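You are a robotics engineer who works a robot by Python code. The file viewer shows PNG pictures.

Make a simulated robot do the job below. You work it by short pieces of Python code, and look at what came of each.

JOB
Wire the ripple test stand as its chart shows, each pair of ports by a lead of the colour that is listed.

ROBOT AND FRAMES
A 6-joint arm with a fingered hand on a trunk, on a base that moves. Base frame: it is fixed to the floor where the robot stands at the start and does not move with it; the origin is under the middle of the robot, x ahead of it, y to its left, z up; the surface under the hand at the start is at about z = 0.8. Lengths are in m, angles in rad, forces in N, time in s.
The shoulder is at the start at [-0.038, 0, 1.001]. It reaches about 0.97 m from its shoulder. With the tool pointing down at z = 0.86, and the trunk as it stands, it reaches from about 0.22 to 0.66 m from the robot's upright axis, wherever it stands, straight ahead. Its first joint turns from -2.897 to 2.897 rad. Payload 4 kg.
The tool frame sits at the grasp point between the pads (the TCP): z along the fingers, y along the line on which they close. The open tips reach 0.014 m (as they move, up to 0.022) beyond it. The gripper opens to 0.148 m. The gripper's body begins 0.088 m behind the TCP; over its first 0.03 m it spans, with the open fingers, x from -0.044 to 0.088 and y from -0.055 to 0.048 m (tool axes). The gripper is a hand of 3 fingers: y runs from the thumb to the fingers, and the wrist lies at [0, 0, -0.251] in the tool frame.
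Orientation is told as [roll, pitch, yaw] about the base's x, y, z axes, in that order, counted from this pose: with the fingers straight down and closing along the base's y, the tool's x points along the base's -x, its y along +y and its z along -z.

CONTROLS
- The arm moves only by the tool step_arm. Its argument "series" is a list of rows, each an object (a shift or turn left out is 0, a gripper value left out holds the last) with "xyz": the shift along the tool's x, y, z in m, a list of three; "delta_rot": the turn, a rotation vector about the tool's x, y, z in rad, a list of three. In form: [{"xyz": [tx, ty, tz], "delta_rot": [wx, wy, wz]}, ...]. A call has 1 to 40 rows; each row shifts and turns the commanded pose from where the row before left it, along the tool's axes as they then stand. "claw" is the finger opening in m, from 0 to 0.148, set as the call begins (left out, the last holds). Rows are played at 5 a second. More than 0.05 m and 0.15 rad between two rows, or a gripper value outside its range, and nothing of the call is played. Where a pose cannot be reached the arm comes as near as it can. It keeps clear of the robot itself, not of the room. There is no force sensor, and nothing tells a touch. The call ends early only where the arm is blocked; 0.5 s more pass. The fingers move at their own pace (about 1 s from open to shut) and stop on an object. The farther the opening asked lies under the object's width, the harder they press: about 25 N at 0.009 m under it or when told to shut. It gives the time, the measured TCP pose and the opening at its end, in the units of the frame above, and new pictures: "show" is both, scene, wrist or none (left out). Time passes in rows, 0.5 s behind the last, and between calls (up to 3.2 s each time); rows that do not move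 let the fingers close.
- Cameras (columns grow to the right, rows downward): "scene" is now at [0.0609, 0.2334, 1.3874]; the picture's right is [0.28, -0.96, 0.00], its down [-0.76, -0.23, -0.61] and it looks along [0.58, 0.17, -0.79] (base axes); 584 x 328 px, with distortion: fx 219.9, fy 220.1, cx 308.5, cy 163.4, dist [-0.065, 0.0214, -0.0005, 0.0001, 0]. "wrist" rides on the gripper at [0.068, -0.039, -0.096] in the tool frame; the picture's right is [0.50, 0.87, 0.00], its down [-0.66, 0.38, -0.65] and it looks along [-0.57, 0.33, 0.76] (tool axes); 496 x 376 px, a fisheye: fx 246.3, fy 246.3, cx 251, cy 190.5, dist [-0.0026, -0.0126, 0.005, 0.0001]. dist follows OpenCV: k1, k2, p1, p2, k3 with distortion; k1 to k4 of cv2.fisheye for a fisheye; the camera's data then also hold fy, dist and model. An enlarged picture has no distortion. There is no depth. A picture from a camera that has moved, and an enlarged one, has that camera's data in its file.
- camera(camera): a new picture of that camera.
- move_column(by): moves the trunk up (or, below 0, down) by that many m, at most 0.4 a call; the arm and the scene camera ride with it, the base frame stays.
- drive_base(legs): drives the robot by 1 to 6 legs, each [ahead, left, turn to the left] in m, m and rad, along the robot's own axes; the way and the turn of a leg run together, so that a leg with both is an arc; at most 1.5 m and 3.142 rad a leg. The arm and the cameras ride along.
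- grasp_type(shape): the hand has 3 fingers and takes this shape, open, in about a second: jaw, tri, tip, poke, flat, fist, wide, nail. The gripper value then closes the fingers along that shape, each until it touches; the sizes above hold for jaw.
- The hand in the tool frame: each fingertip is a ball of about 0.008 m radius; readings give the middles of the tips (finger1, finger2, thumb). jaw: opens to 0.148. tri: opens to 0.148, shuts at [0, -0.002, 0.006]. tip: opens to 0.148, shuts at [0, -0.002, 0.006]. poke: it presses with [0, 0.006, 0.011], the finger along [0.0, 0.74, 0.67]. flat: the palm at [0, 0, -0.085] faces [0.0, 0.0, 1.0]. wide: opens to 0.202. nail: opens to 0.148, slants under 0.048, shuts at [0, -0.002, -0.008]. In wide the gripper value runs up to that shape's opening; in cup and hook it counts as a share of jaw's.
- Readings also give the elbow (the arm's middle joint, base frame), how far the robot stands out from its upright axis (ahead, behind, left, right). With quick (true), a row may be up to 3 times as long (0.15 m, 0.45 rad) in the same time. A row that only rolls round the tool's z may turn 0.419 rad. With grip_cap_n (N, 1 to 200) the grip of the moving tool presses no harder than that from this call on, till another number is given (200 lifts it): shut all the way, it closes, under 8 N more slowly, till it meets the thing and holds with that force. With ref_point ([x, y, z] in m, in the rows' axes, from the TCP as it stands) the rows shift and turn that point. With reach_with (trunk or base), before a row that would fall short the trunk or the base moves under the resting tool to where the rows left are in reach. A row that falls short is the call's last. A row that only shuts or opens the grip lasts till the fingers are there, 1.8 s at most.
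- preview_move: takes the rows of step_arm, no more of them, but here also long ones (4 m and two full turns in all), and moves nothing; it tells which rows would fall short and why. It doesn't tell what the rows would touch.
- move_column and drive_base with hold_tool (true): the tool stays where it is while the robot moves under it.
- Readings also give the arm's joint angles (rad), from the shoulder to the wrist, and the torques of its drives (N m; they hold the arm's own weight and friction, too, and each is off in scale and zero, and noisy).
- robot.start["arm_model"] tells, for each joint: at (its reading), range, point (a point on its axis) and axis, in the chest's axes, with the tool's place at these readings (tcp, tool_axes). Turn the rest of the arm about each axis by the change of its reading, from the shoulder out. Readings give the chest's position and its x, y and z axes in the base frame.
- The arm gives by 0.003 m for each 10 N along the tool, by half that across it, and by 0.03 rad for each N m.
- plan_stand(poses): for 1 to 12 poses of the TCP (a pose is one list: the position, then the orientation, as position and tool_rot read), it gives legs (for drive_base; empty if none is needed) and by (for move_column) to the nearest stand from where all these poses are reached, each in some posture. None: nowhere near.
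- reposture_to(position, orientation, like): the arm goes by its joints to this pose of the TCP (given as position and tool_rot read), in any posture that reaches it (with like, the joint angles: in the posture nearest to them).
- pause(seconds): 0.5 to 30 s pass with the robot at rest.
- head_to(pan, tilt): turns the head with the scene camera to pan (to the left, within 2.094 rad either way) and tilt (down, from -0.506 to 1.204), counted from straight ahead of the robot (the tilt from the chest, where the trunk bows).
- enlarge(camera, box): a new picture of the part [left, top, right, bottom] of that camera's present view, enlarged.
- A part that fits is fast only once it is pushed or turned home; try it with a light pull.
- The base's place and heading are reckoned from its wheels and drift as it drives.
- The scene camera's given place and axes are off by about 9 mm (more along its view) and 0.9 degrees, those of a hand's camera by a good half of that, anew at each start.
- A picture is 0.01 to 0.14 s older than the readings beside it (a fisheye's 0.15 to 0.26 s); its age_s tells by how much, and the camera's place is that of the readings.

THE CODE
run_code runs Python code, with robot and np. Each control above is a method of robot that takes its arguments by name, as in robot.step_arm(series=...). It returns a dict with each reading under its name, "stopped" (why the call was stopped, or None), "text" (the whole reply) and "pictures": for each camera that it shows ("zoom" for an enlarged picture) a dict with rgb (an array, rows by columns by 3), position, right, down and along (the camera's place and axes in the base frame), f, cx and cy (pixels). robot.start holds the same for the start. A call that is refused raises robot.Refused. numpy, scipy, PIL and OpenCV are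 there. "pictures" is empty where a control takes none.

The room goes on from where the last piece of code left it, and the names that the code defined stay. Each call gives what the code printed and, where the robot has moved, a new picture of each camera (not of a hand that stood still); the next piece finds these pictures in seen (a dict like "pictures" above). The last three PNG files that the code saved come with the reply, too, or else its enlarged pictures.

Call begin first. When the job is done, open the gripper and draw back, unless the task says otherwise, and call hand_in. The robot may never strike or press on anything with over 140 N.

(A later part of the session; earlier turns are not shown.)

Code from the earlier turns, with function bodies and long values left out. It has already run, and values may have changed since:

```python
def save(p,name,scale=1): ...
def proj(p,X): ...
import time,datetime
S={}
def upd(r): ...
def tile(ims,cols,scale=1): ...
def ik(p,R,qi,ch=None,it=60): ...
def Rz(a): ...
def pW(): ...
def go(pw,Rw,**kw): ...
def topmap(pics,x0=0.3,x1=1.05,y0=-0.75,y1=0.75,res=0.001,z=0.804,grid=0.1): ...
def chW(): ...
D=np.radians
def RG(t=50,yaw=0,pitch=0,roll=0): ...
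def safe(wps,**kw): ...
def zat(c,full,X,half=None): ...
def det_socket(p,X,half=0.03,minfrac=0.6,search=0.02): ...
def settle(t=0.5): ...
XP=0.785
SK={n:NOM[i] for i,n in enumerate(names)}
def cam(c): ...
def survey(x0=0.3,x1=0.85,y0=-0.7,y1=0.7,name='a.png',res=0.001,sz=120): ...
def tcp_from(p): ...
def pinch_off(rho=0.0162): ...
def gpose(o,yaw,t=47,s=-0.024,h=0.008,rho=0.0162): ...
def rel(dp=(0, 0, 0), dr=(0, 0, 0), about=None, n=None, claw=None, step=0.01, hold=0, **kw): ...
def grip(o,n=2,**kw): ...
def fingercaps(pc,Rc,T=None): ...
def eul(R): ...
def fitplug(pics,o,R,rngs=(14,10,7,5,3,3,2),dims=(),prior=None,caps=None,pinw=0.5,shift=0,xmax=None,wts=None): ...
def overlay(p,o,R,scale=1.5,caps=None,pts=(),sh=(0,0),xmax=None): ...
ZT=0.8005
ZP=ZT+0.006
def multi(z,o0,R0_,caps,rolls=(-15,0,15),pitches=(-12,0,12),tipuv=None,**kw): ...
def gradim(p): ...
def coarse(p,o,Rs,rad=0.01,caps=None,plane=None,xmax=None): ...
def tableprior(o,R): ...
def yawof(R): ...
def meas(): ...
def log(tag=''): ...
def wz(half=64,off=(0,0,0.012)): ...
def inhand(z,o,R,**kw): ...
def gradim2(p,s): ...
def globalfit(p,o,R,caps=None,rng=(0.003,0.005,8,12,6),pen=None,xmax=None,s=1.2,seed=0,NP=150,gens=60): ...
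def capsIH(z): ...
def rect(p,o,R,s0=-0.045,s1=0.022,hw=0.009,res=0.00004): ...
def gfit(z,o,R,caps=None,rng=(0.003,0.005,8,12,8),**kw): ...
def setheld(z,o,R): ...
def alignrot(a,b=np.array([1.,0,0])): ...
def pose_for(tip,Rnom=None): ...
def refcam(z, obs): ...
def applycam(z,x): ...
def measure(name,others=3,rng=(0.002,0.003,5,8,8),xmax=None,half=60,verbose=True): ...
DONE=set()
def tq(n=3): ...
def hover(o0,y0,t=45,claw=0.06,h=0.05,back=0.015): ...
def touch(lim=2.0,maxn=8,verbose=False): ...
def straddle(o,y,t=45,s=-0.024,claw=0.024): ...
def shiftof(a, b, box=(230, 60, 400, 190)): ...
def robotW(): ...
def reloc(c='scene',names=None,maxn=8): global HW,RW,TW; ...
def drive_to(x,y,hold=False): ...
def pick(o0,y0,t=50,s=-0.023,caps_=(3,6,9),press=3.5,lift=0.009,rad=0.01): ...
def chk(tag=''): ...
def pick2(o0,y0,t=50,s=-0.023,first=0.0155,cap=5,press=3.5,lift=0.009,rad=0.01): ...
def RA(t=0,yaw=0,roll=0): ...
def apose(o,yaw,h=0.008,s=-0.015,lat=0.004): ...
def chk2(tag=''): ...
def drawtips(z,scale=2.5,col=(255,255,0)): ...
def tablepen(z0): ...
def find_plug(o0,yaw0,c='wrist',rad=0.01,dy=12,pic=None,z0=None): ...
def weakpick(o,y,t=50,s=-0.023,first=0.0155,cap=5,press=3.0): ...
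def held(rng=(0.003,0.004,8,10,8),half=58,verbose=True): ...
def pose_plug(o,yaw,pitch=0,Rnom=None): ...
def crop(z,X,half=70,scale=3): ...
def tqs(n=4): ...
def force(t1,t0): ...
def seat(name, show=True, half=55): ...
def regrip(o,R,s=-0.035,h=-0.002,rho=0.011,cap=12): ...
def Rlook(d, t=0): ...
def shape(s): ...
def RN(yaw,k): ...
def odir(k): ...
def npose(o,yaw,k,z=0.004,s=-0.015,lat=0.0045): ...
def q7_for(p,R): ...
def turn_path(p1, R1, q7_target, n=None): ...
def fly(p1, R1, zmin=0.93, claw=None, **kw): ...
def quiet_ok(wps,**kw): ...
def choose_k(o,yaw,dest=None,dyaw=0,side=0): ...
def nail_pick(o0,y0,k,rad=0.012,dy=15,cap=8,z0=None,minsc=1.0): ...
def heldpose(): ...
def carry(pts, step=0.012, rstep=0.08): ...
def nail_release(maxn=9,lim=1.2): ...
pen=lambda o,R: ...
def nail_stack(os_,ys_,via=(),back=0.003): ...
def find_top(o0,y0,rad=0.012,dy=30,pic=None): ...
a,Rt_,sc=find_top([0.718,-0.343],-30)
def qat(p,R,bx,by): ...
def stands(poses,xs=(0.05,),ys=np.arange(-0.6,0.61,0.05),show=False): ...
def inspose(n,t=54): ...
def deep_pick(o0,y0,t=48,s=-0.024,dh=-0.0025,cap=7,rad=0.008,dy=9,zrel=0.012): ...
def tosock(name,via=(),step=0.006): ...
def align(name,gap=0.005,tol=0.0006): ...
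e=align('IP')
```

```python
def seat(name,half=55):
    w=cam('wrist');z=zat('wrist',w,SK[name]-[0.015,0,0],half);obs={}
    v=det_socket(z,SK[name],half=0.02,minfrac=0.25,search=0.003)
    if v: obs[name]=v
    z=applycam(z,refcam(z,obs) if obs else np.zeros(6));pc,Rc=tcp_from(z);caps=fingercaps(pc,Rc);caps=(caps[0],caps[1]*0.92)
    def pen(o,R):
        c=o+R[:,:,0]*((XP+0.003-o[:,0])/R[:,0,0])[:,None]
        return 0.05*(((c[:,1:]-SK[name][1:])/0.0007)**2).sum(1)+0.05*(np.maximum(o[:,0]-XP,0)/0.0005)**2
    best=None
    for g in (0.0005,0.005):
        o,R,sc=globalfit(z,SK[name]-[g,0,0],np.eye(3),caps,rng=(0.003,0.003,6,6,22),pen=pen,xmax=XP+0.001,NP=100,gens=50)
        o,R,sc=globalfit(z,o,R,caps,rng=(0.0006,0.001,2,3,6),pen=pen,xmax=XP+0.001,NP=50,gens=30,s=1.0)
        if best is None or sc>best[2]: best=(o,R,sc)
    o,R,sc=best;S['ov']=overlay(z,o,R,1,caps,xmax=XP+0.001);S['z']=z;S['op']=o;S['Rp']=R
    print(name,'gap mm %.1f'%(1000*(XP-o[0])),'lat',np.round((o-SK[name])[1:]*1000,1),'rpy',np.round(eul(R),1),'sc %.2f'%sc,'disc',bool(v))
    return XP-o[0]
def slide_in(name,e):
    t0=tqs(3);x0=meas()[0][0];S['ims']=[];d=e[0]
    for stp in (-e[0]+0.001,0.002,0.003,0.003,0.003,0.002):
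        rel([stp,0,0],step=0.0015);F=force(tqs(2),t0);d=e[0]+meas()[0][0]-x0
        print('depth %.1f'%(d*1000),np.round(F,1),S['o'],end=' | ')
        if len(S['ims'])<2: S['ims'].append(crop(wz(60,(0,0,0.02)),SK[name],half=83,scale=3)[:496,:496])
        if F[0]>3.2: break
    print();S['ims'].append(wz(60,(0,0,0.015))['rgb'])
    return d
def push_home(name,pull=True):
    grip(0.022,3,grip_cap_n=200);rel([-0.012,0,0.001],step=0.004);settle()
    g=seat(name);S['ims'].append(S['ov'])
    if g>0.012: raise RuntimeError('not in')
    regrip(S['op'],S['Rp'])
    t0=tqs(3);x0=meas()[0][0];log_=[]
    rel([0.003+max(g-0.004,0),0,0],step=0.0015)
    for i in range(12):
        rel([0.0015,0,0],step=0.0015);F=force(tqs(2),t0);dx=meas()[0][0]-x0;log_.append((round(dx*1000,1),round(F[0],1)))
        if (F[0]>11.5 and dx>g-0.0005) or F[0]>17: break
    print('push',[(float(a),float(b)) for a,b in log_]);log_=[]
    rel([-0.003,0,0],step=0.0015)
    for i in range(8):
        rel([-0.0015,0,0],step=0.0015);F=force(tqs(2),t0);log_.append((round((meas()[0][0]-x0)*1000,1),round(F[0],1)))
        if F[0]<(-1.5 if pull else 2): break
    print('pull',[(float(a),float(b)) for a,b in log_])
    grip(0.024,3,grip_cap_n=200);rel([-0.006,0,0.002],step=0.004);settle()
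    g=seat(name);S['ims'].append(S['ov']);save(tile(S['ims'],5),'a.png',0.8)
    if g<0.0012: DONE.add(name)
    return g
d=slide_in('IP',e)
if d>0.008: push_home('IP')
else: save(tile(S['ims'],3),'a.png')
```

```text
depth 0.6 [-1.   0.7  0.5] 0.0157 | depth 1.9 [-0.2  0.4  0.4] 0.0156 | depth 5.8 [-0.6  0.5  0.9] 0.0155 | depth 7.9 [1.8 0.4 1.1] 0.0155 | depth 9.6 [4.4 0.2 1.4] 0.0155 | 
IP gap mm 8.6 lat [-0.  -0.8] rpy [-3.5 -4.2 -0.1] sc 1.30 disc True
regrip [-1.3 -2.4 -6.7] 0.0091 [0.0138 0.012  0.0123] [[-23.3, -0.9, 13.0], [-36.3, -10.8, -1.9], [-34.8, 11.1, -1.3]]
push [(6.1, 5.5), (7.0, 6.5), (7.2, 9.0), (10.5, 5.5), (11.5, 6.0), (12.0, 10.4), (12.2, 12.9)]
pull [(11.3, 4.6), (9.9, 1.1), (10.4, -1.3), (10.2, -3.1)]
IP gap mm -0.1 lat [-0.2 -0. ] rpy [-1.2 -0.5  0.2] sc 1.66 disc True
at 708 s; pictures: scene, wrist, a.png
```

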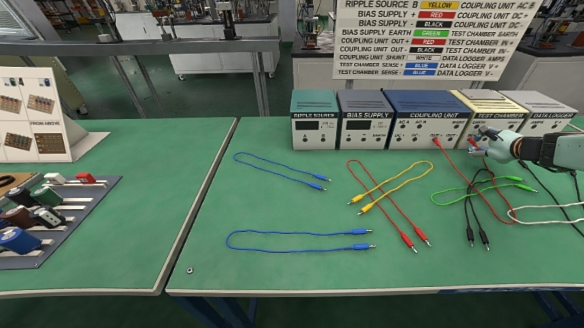

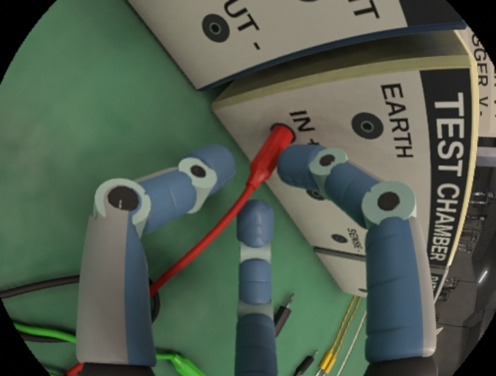

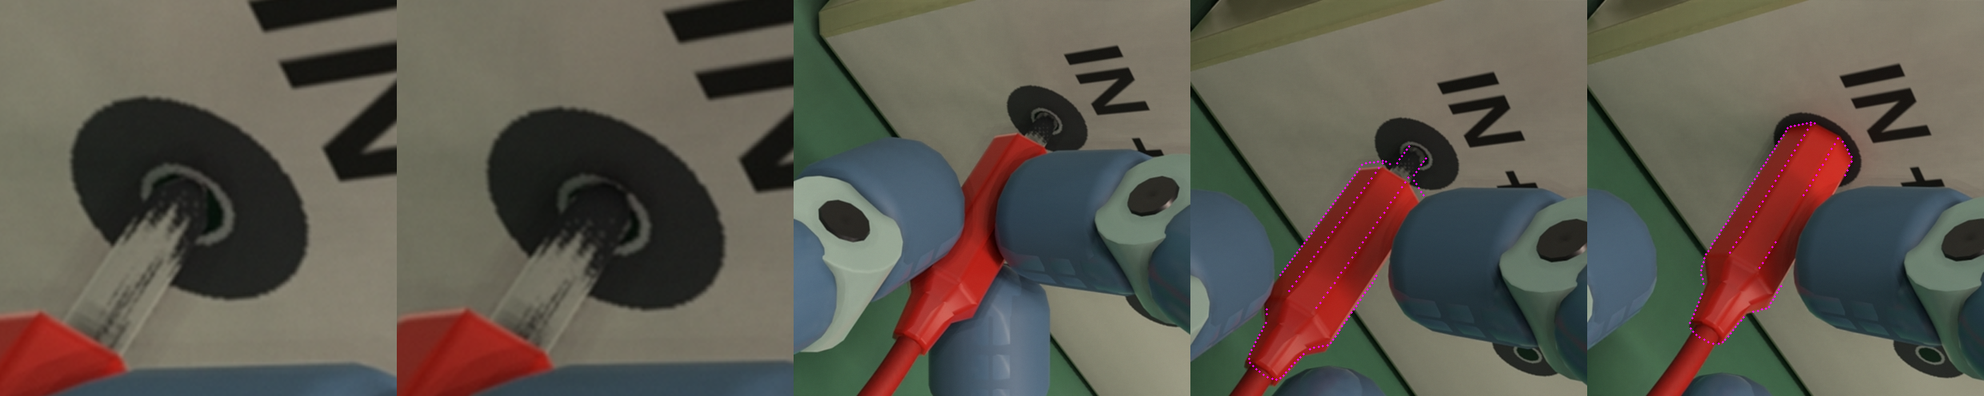

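```python
def withdraw():
    grip(0.03,grip_cap_n=200);rel([-0.012,0,0.028],step=0.008);rel([-0.04,0,0.04],step=0.02)
def park():
    rw=robotW();fly([rw[0]+0.27,rw[1]-0.36,1.02],RA(0,-40),zmin=0.95,claw=0.06)
def goto_stand(x,y,pan=0.0):
    drive_to(x,y);upd(robot.head_to(pan=pan,tilt=0.72));settle();reloc('scene')
withdraw();park();goto_stand(0.07,-0.3,-0.2)
im=survey(0.33,0.83,-0.65,0.15,res=0.0006)
```

```text
robot [ 0.0703 -0.2994 -0.0079] [0.348, 0.311, 0.335, 0.425]
reloc ['SH', 'ACA', 'IM', 'AMP', 'DCP', 'VM', 'BP', 'A'] d mm [  2.  -10.8  -0.1] yaw -0.0083 rms 0.17 robot [ 0.0703 -0.2946  0.0004]
at 722 s; pictures: scene, wrist, a.png
```

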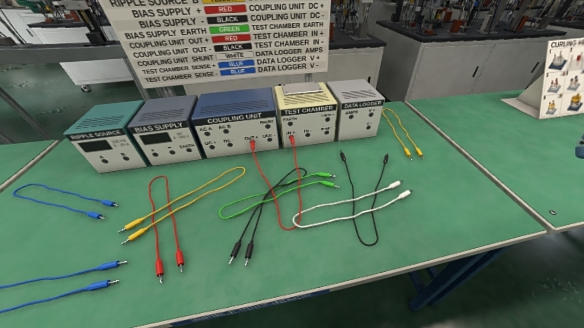

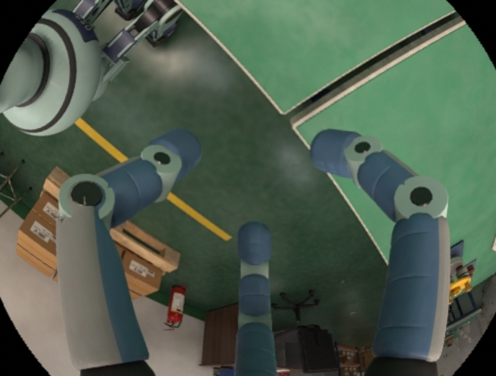

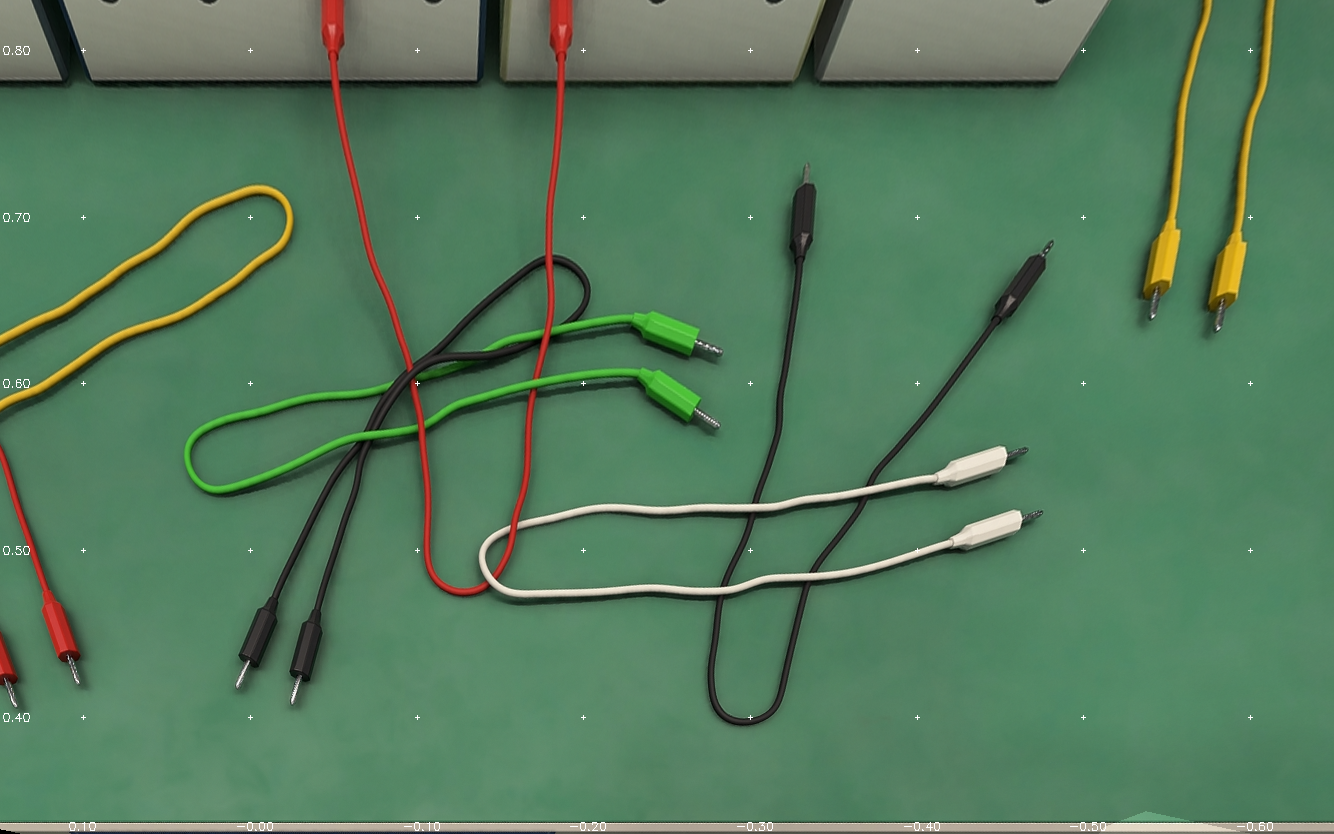

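```python
pics_s=S['pics']
drive_to(0.05,-0.1);reloc('scene')
fly([0.55,-0.01,0.88],RA(0,0),claw=0.07)
w=cam('wrist');z1=zat('wrist',w,[0.555,0.03,0.805],70);z2=zat('wrist',w,[0.6,-0.11,0.805],70)
ims=[topmap([z1],0.51,0.6,-0.02,0.07,0.0002,z=0.8025,grid=0.02),topmap(pics_s,0.51,0.6,-0.02,0.07,0.0002,z=0.8025,grid=0.02)]
save(tile(ims+[z2['rgb']],3),'a.png');print(z1['position'],pics_s[0]['position'])
```

```text
robot [ 0.0483 -0.1044 -0.0036] [0.348, 0.311, 0.35, 0.426]
reloc ['ACA', 'SH', 'DCP', 'BP', 'A', 'IM', 'AMP', 'VM'] d mm [ 1.1  0.8 -0.1] yaw -0.0018 rms 0.16 robot [ 0.0474 -0.1066 -0.0018]
[0.5465 0.0688 0.9682] [ 0.195  -0.114   1.2593]
at 729 s; pictures: scene, wrist, a.png
```

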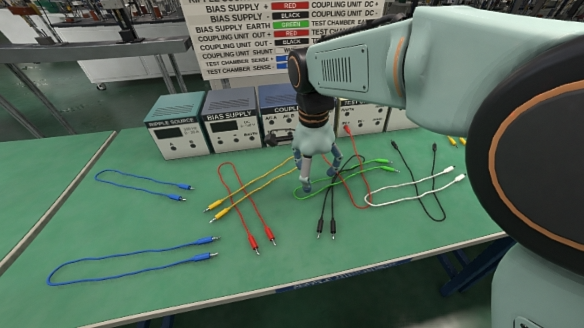

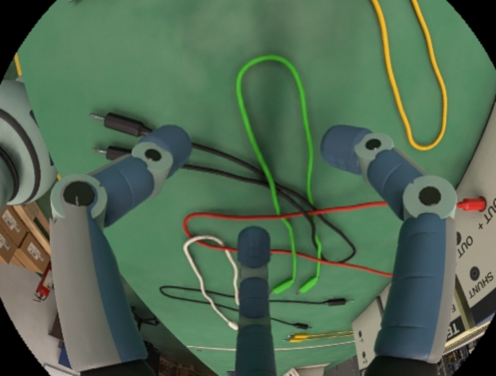

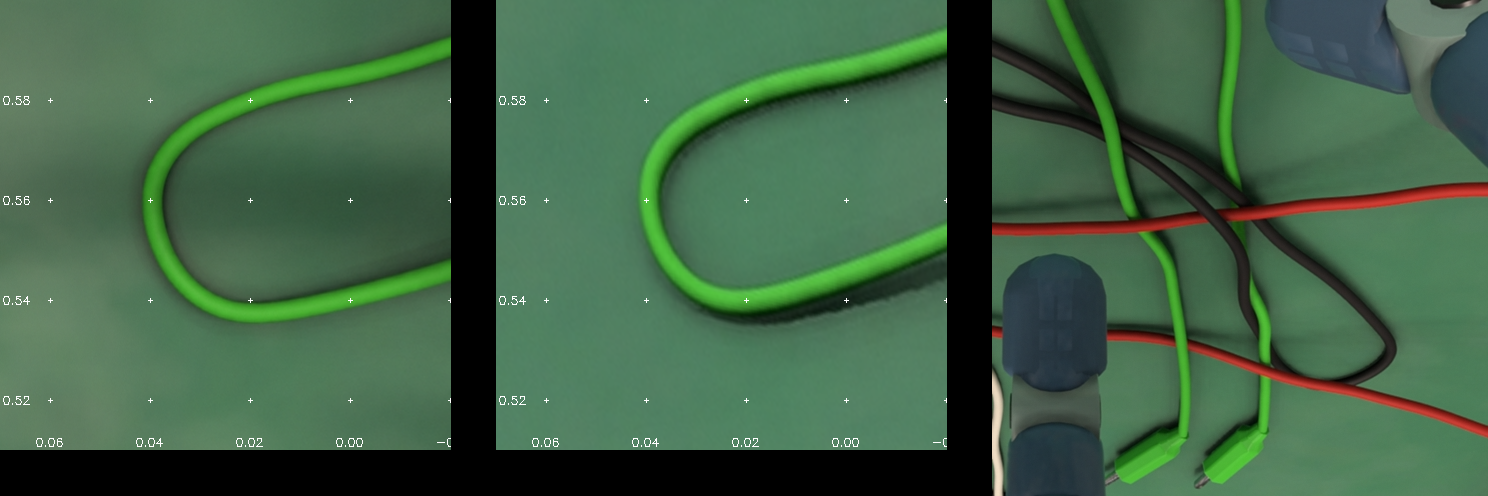

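```python
R=RA(0,0)
go([0.561,0.012,0.845],R,claw=0.0,grip_cap_n=5,step=0.02);settle()
go([0.561,0.012,0.819],R,step=0.006);settle();touch(1.0);rel([0,0,0.0012]);settle();log('hook')
t0=tqs(2);ims=[]
for d in ([0,0.035,0],[-0.01,0.03,0],[-0.03,0.015,0]):
    rel(d,step=0.004);print(force(tqs(2),t0));ims.append(cam('wrist'))
save(tile(ims,3),'a.png',1.2)
```

```text
hook z 0.8165 tiph [0.0082 0.0095 0.0091] rho [0.0073 0.0075 0.0061] tz [0.0077 0.0065 0.0068] o 0.0 tq [-16.29, -6.47] -0.08 tilt 0.3
[-1.0105  0.6147  0.0377]
[-0.8411  0.7394  1.2389]
[-0.3305  1.4364 -3.2109]
at 746 s; pictures: scene, wrist, a.png
```

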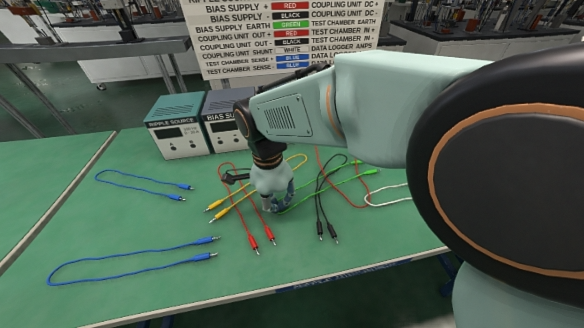

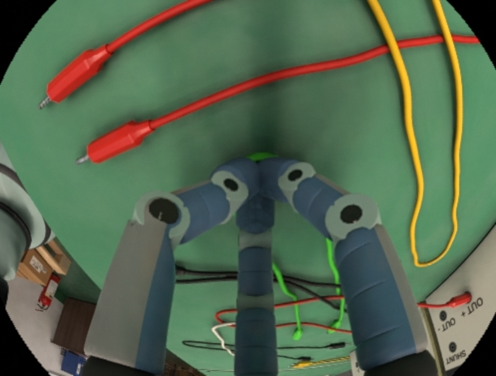

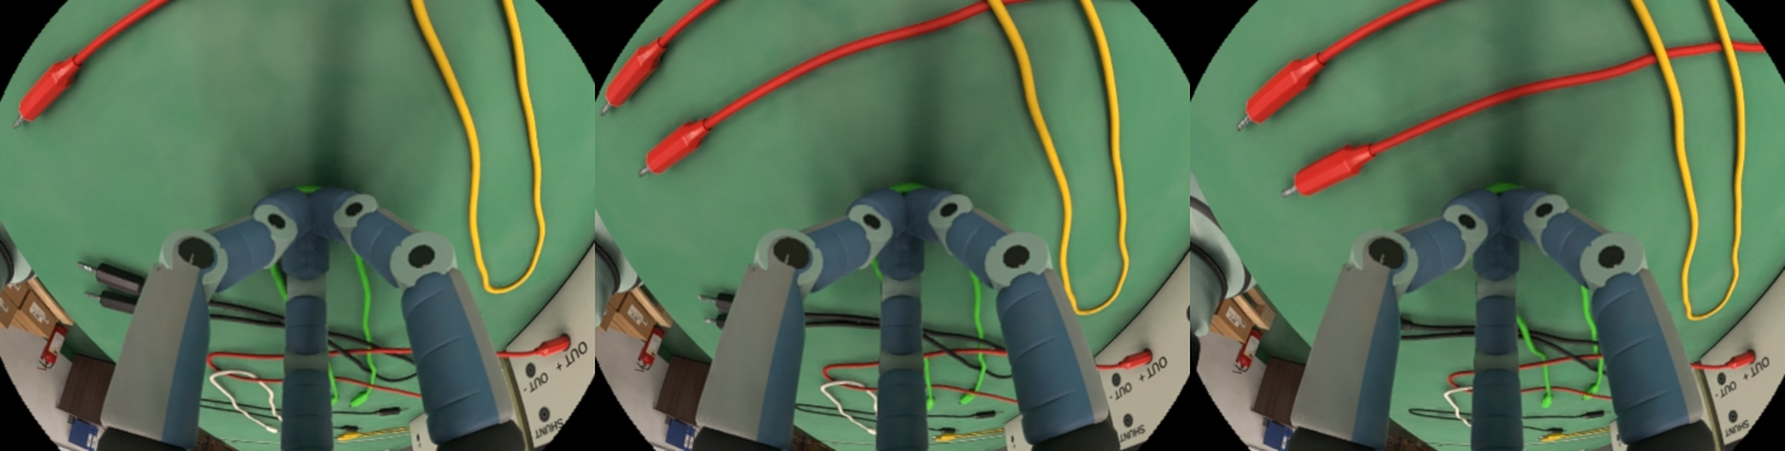

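```python
def wmap(x0,x1,y0,y1,res=0.0006,n=2):
    w=cam('wrist');pics=[w]
    for x in np.linspace(x0,x1,2*n+1)[1::2]:
        for y in np.linspace(y0,y1,2*n+1)[1::2]:
            X=np.array([x,y,0.805]);d=X-w['position'];uv=proj(w,X)[0]
            if d@w['along']<0.3*np.linalg.norm(d) or not(0<uv[0]<496 and 0<uv[1]<376): continue
            try: pics.append(zat('wrist',w,X,np.clip(246*0.7*max(x1-x0,y1-y0)/n/np.linalg.norm(d),42,110)))
            except robot.Refused: pass
    A=topmap(pics[:1],x0,x1,y0,y1,res,0.805,0.05)
    if len(pics)>1:
        B=topmap(pics[1:],x0,x1,y0,y1,res,0.805,0.05);m=B.sum(2)>0;A[m]=B[m]
    return A
ims=[]
for tgt in ([0.47,0.078],[0.42,0.066],[0.385,0.075]):
    d=np.r_[tgt-pW()[:2],0.8168-meas()[0][2]];rel(d,step=0.004);settle();print(meas()[0],force(tqs(2),t0))
s=cam('scene');ims=[zat('scene',s,[0.58,-0.11,0.805],70)]
save(ims[0],'a.png',1.6)
```

```text
[0.4696 0.0787 0.8179] [ 4.0491  3.0632 -6.3246]
[0.4209 0.0654 0.8172] [  5.7633   4.2839 -14.7672]
[0.3837 0.0755 0.8179] [  7.0105   6.7987 -19.1665]
at 759 s; pictures: scene, wrist, a.png
```

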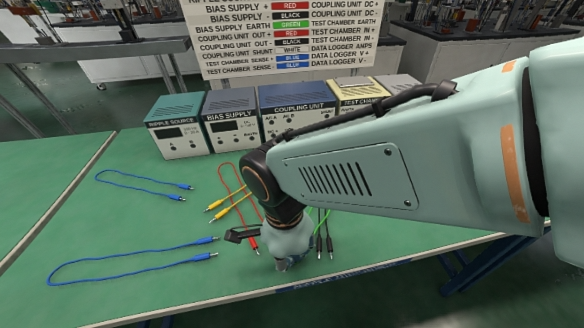

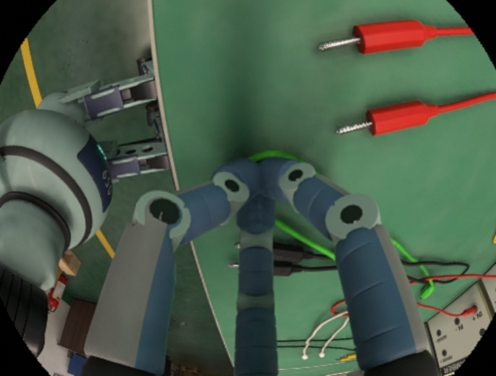

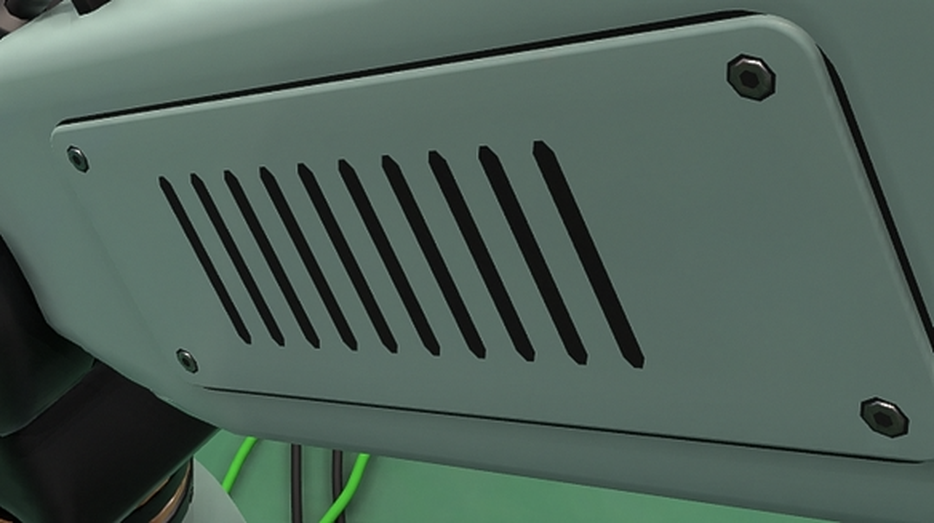

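```python
rel([0.004,-0.004,0]);rel([0,0,0.06],step=0.015);grip(0.06,grip_cap_n=200);park()
upd(robot.head_to(pan=-0.3,tilt=0.75));settle()
im=survey(0.33,0.83,-0.5,0.3,res=0.0006)
```

```text
at 768 s; pictures: scene, wrist, a.png
```

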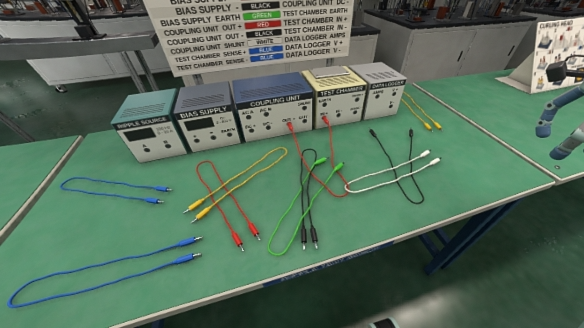

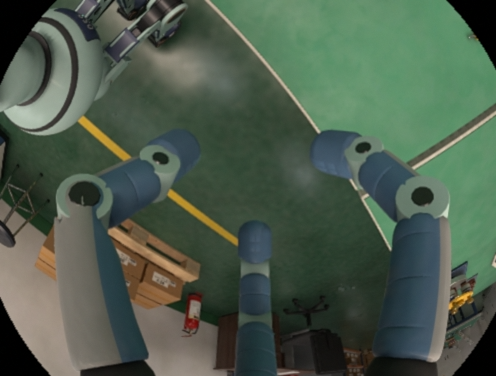

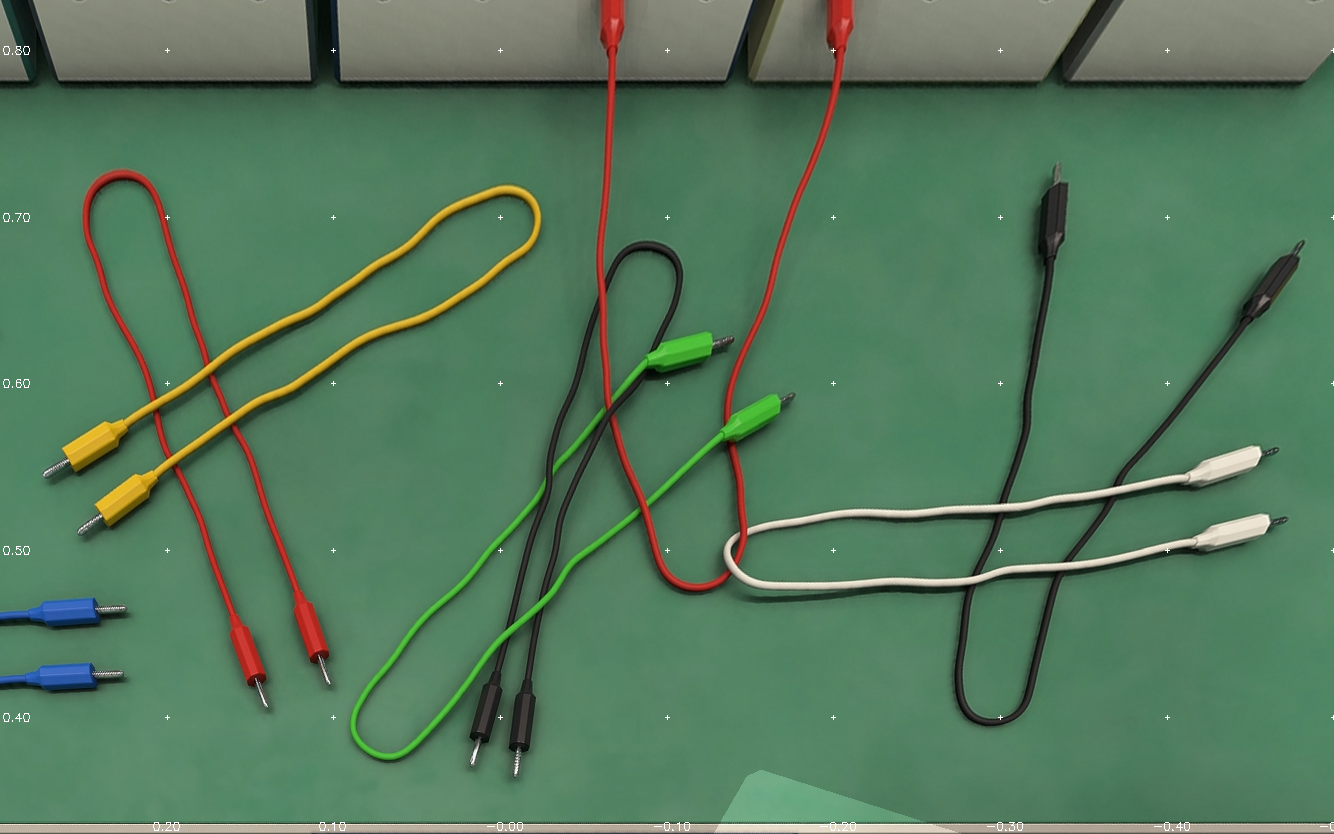

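```python
import inspect
names=['goto_stand','drive_to','reloc','choose_k','nail_pick','carry','nail_release','find_plug','nail_stack','find_top','stands','deep_pick','tosock','align','slide_in','push_home','withdraw','park','survey','gpose','inspose','npose','RG','RN','fly','safe','sim','measure','seat','regrip','touch','pose_plug','pose_for','held','heldpose','rel','go','grip','weakpick','hover','straddle','topmap','wmap','overlay','crop','tile','zoom','cam']
print(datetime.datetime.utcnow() if hasattr(datetime,'datetime') else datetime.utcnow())
survey(0.33,0.80,-0.68,0.66,res=0.001)
```

```text
goto_stand (x, y, pan=0.0)
drive_to (x, y, hold=False)
reloc (c='scene', names=None, maxn=8)
choose_k (o, yaw, dest=None, dyaw=0, side=0)
carry (pts, step=0.012, rstep=0.08)
nail_release (maxn=9, lim=1.2)
find_plug (o0, yaw0, c='wrist', rad=0.01, dy=12, pic=None, z0=None)
nail_stack (os_, ys_, via=(), back=0.003)
find_top (o0, y0, rad=0.012, dy=30, pic=None)
stands (poses, xs=(0.05,), ys=array([-0.6 , -0.55, -0.5 , -0.45, -0.4 , -0.35, -0.3 , -0.25, -0.2 , -0.15, -0.1 , -0.05,  0.  ,  0.05,  0.1 ,  0.15,  0.2 ,  0.25,  0.3 ,  0.35,  0.4 ,
        0.45,  0.5 ,  0.55,  0.6 ]), show=False)
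deep_pick (o0, y0, t=48, s=-0.024, dh=-0.0025, cap=7, rad=0.008, dy=9, zrel=0.012)
tosock (name, via=(), step=0.006)
align (name, gap=0.005, tol=0.0006)
slide_in (name, e)
push_home (name, pull=True)
withdraw ()
park ()
survey (x0=0.3, x1=0.85, y0=-0.7, y1=0.7, name='a.png', res=0.001, sz=120)
gpose (o, yaw, t=47, s=-0.024, h=0.008, rho=0.0162)
inspose (n, t=54)
npose (o, yaw, k, z=0.004, s=-0.015, lat=0.0045)
RG (t=50, yaw=0, pitch=0, roll=0)
RN (yaw, k)
fly (p1, R1, zmin=0.93, claw=None, **kw)
safe (wps, **kw)
sim (wps, q=None, p=None, R=None, verbose=False)
measure (name, others=3, rng=(0.002, 0.003, 5, 8, 8), xmax=None, half=60, verbose=True)
seat (name, half=55)
regrip (o, R, s=-0.035, h=-0.002, rho=0.011, cap=12)
touch (lim=2.0, maxn=8, verbose=False)
pose_plug (o, yaw, pitch=0, Rnom=None)
pose_for (tip, Rnom=None)
held (rng=(0.003, 0.004, 8, 10, 8), half=58, verbose=True)
heldpose ()
rel (dp=(0, 0, 0), dr=(0, 0, 0), about=None, n=None, claw=None, step=0.01, hold=0, **kw)
go (pw, Rw, **kw)
grip (o, n=2, **kw)
weakpick (o, y, t=50, s=-0.023, first=0.0155, cap=5, press=3.0)
hover (o0, y0, t=45, claw=0.06, h=0.05, back=0.015)
straddle (o, y, t=45, s=-0.024, claw=0.024)
topmap (pics, x0=0.3, x1=1.05, y0=-0.75, y1=0.75, res=0.001, z=0.804, grid=0.1)
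wmap (x0, x1, y0, y1, res=0.0006, n=2)
overlay (p, o, R, scale=1.5, caps=None, pts=(), sh=(0, 0), xmax=None)
crop (z, X, half=70, scale=3)
tile (ims, cols, scale=1)
zoom (c, box)
cam (c)
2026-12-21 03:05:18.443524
at 768 s; pictures: a.png
```

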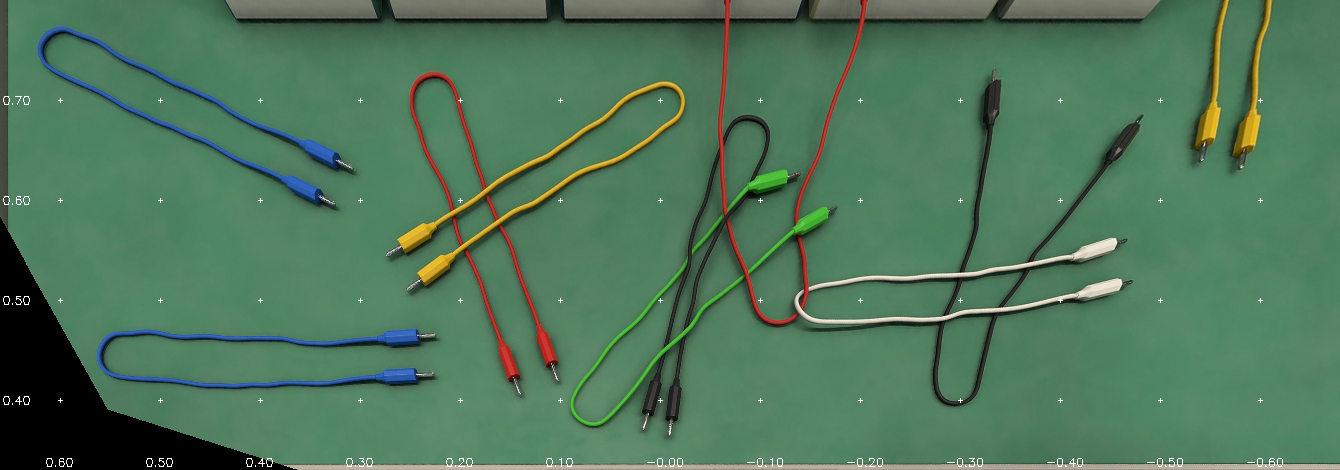

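```python
def ready(dy=-0.15,z=1.0):
    rw=robotW();fly([rw[0]+0.36,rw[1]+dy,z],RN(np.degrees(np.arctan2(dy,0.36)),5) if False else RA(0,-20),zmin=0.95,claw=0.06)
ready();goto_stand(0.06,-0.38,0.0)
shape('nail')
k=5
p,R=npose([0.711,-0.332,ZP],-1,k,z=0.055);fly(p,R,claw=0.075,grip_cap_n=200)
os_,ys_,inf=find_plug([0.711,-0.332],-1,rad=0.012,dy=15);print(os_,ys_,inf);A=S['ov']
print(choose_k([0.675,-0.47,ZP],-37,(0.711,-0.332),36))
o,y=nail_pick([0.675,-0.47,ZP],-37,5,minsc=0.8)
save(tile([A,S['ovp'],wz(80)],3),'a.png')
```

```text
robot [ 0.0587 -0.376  -0.0048] [0.433, 0.311, 0.355, 0.26]
reloc ['SH', 'IM', 'AMP', 'ACA', 'DCP', 'VM', 'BP', 'A'] d mm [ 0.7 -4.8 -0. ] yaw -0.0044 rms 0.20 robot [ 0.0594 -0.3744 -0.0004]
[ 0.7142 -0.3332  0.8065] -4.55125454873489 {'sc': np.float64(1.08), 'dz': np.float64(-1.5), 'pitch': np.float64(-0.5)}
5
found [ 0.6695 -0.47    0.8065] -35.1 {'sc': np.float64(1.04), 'dz': np.float64(-1.2), 'pitch': np.float64(-0.0)}
touch z -0.0006 o 0.0147 gap 0.0239 [0.0168 0.0129 0.0149]
at 798 s; pictures: scene, wrist, a.png
```

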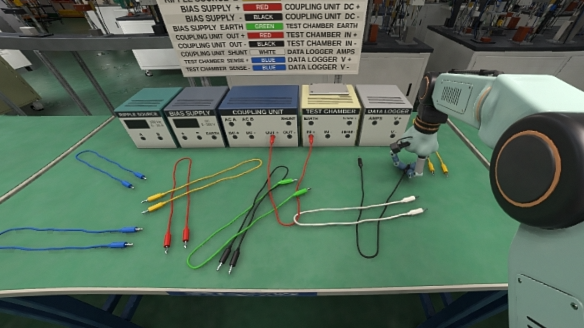

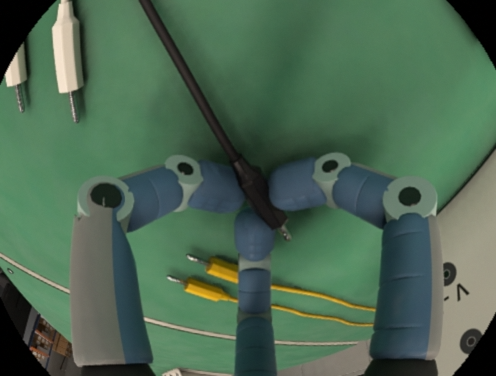

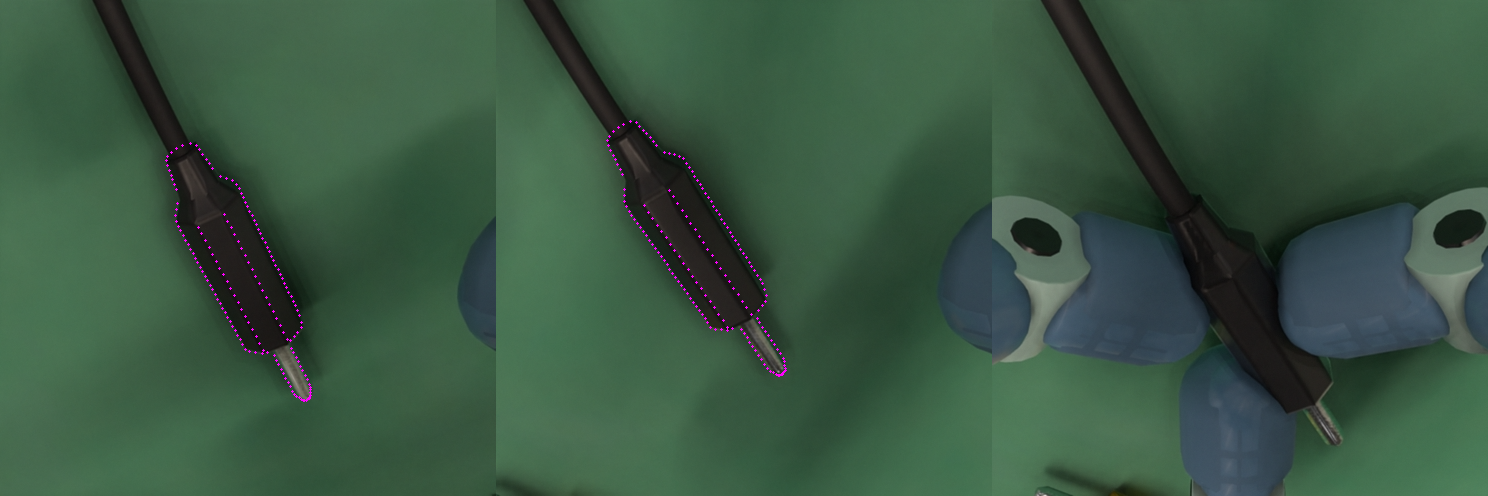

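```python
def nail_stack(os_,ys_,via=(),back=0.003,hs=0.012):
    ax=Rz(D(ys_))[:,0];tg=os_-back*ax
    carry(list(via)+[(tg[0],tg[1],hs+0.009,ys_)],step=0.008)
    for i in range(2):
        o,y=heldpose();d=tg-o;d[2]=(ZP+hs+0.0045-o[2]) if i==0 else 0
        if i==0 or np.hypot(d[0],d[1])>0.0006: rel(d,step=0.003);settle()
    A=wz(80,(0,0,0.0))
    touch(0.9,maxn=8);o,y=heldpose();print('stack at',o,round(y,1),'target',tg);B=wz(80,(0,0,0.0))
    grip(0.021,3,grip_cap_n=200);settle();C=wz(80,(0,0,0.0));grip(0.03,2);rel([0,0,0.035],step=0.005);grip(0.075);settle();S.pop('yawu',None)
    a,R,sc=find_top(o,y)
    save(tile([B,C,S['ov']],3),'a.png',0.8)
    return a,yawof(R)
a,ya=nail_stack(os_,ys_,via=[(0.67,-0.47,0.022,-35),(0.70,-0.38,0.022,-12)])
print(stands([gpose(a,ya,48,h=0.015),inspose('OM')])[:3]);print(stands([gpose(a,ya,48,h=0.015),inspose('IM')])[:3])
```

```text
carried [ 0.7106 -0.3316  0.8273] o 0.0152 gap 0.0234
stack at [ 0.71   -0.3344  0.8177] -4.5 target [ 0.7112 -0.333   0.8065]
top [ 0.7117 -0.3305  0.8184] [ 2.2 -1.   1.7] sc 1.12
[(np.float64(1.1388208980485373), 0.05, np.float64(0.1500000000000007)), (np.float64(1.1211204426076198), 0.05, np.float64(0.10000000000000064)), (np.float64(0.9733947872193517), 0.05, np.float64(-0.5499999999999999))]
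[(np.float64(1.6400612962016647), 0.05, np.float64(0.10000000000000064)), (np.float64(1.486246476428541), 0.05, np.float64(0.0500000000000006)), (np.float64(1.244384705274438), 0.05, np.float64(5.551115123125783e-16))]
at 816 s; pictures: scene, wrist, a.png
```

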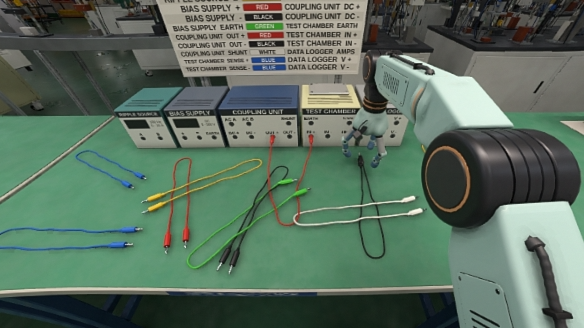

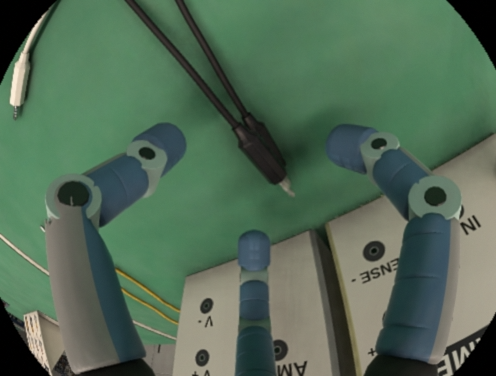

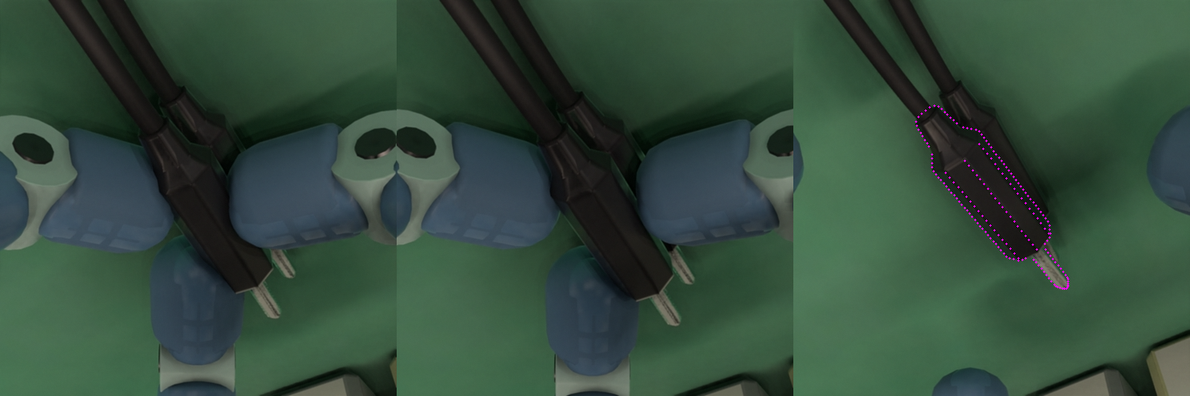

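```python
def to_deep(a,ya,name,by=None,bx=0.05):
    rel([-0.04,0,0.07],step=0.02);shape('jaw')
    if by is None:
        c=stands([gpose(a,ya,48,h=0.015),inspose(name)]);print([np.round(x,2).tolist() for x in c[:3]]);by=c[0][2]
    rw=robotW();sg=-1 if by>a[1] else 1
    az=sg*15
    fly([rw[0]+0.5,rw[1]+sg*0.18,0.98],RG(22,az-sg*20),zmin=0.95,claw=0.06)
    drive_to(bx,by);upd(robot.head_to(pan=float(np.clip(np.arctan2((a[1]+SK[name][1])/2-by-0.2,0.65),-0.7,0.4)),tilt=0.72));settle();reloc('scene')
to_deep(a,ya,'OM',by=0.10)
sc=deep_pick(a,ya,dh=-0.004)
```

```text
robot [0.0514 0.1062 0.0016] [0.552, 0.311, 0.335, 0.26]
reloc ['ACA', 'BP', 'A', 'DCP', 'SH', 'IM', 'VM'] d mm [-0.6  4.1 -0.1] yaw -0.005 rms 0.21 robot [0.0515 0.0985 0.0066]
top [ 0.7121 -0.3325  0.8187] [ 0.1 -1.2  1.8] sc 1.35
around z 0.8229 tiph [0.0312 0.011  0.0124] rho [0.0175 0.017  0.0179] tz [0.0063 0.0063 0.0057] o 0.0188 tq [-21.36, -6.95] -0.24 tilt 48.0
closed z 0.8235 tiph [0.0309 0.0154 0.0144] rho [0.0139 0.0128 0.0143] tz [0.0037 0.0036 0.005 ] o 0.0177 tq [-19.82, -5.97] -0.05 tilt 48.1
held [ 0.7128 -0.3339  0.8279] [1.  7.1 4.1] sc 1.15 side s,y,h [-26.7  -8.6  -1.5 -25.3  15.9  -2.6] top [-16.    2.5  15.5] o 0.0182
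at 846 s; pictures: scene, wrist, a.png
```

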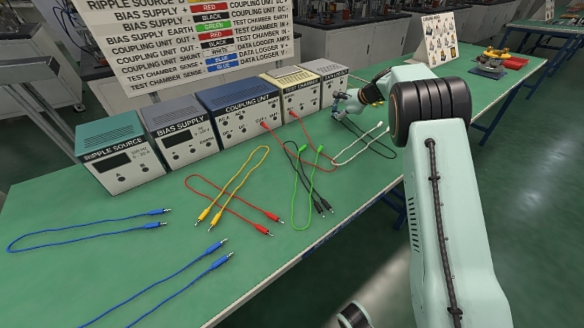

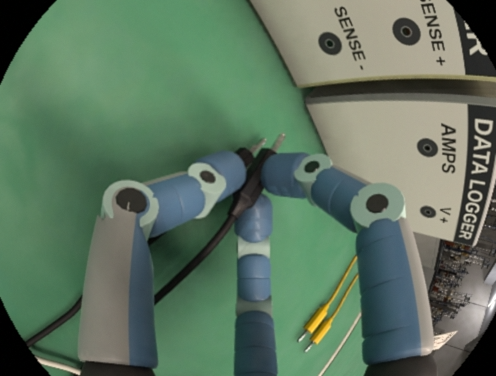

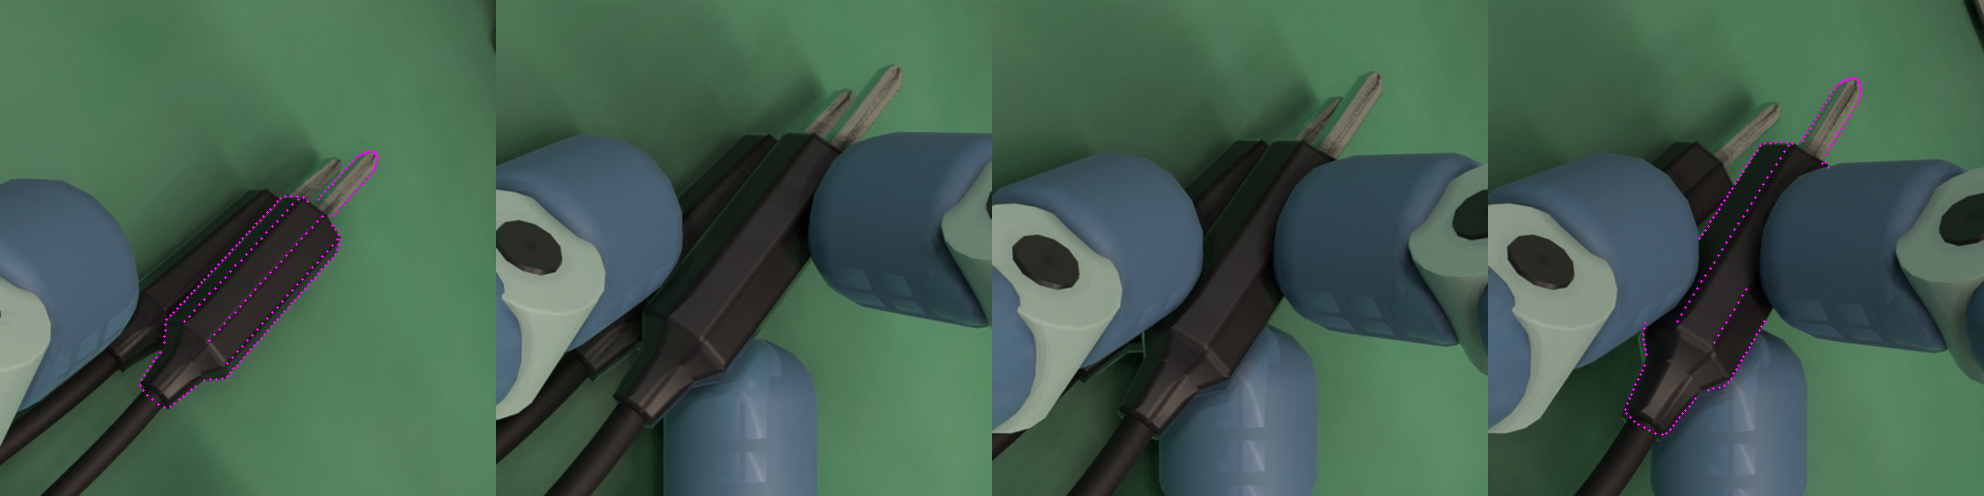

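```python
tosock('OM',via=[(0.712,-0.315,0.85,3),(0.712,-0.23,0.873,0),(0.72,-0.115,0.868,0)])
e=align('OM');save(S['ov'],'a.png')
```

```text
held [ 0.7116 -0.3134  0.8504] [ 0.5 -0.1  3.2] sc 1.26 side s,y,h [-26.2  -9.8  -3.5 -24.5  14.6  -3.4] top [-14.7   1.7  14.7] o 0.0176
held [ 0.7108 -0.2289  0.8754] [ 4.2  2.4 -1.8] sc 1.33 side s,y,h [-25.  -10.7  -3.  -24.1  13.6  -4.8] top [-12.8   1.9  13. ] o 0.0167
held [ 0.7207 -0.1148  0.8679] [ 8.7 -3.6  3.7] sc 1.33 side s,y,h [-25.5  -9.4  -1.7 -24.3  12.8  -5. ] top [-12.9   4.5  13.4] o 0.0181
held [ 0.7388 -0.1093  0.8458] [11.1  2.7 -1.2] sc 1.36 side s,y,h [-25.7  -9.8  -1.6 -25.   12.3  -5.7] top [-14.2   5.1  13.5] o 0.0172
tip-sock mm [-10.38  -2.71   1.14] pitch,yaw [-1.7  0. ] sc 1.30 obs ['OM', 'SH'] dc [ 0.2  0.1 -0.4] o 0.0176 H [ 7.7  5.6 25. ]
tip-sock mm [-4.85  0.11 -1.45] pitch,yaw [-0.1 -0.6] sc 1.22 obs ['OM', 'SH'] dc [ 1.2 -1.3  0.6] o 0.0176 H [ 7.2  5.5 25.2]
tip-sock mm [-5.96  0.82  1.66] pitch,yaw [-0.3 -1.3] sc 1.23 obs ['OM', 'SH'] dc [0.  0.6 0.8] o 0.0176 H [ 8.1  5.  23.3]
tip-sock mm [-4.12 -0.7  -2.28] pitch,yaw [ 0.2 -0.7] sc 1.22 obs ['OM', 'SH'] dc [ 0.1 -1.2  0.3] o 0.0176 H [ 7.1  5.5 25.2]
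tip-sock mm [-6.48  0.38  2.43] pitch,yaw [-0.3 -1.3] sc 1.21 obs ['OM', 'SH'] dc [-0.1 -0.9 -0.9] o 0.0176 H [ 8.1  5.  23.3]
tip-sock mm [-4.18  0.71 -2.23] pitch,yaw [-0.   0.4] sc 1.15 obs ['OM', 'SH'] dc [ 0.9 -0.3  0.4] o 0.0165 H [ 7.5  4.9 24.7]
at 866 s; pictures: scene, wrist, a.png
```

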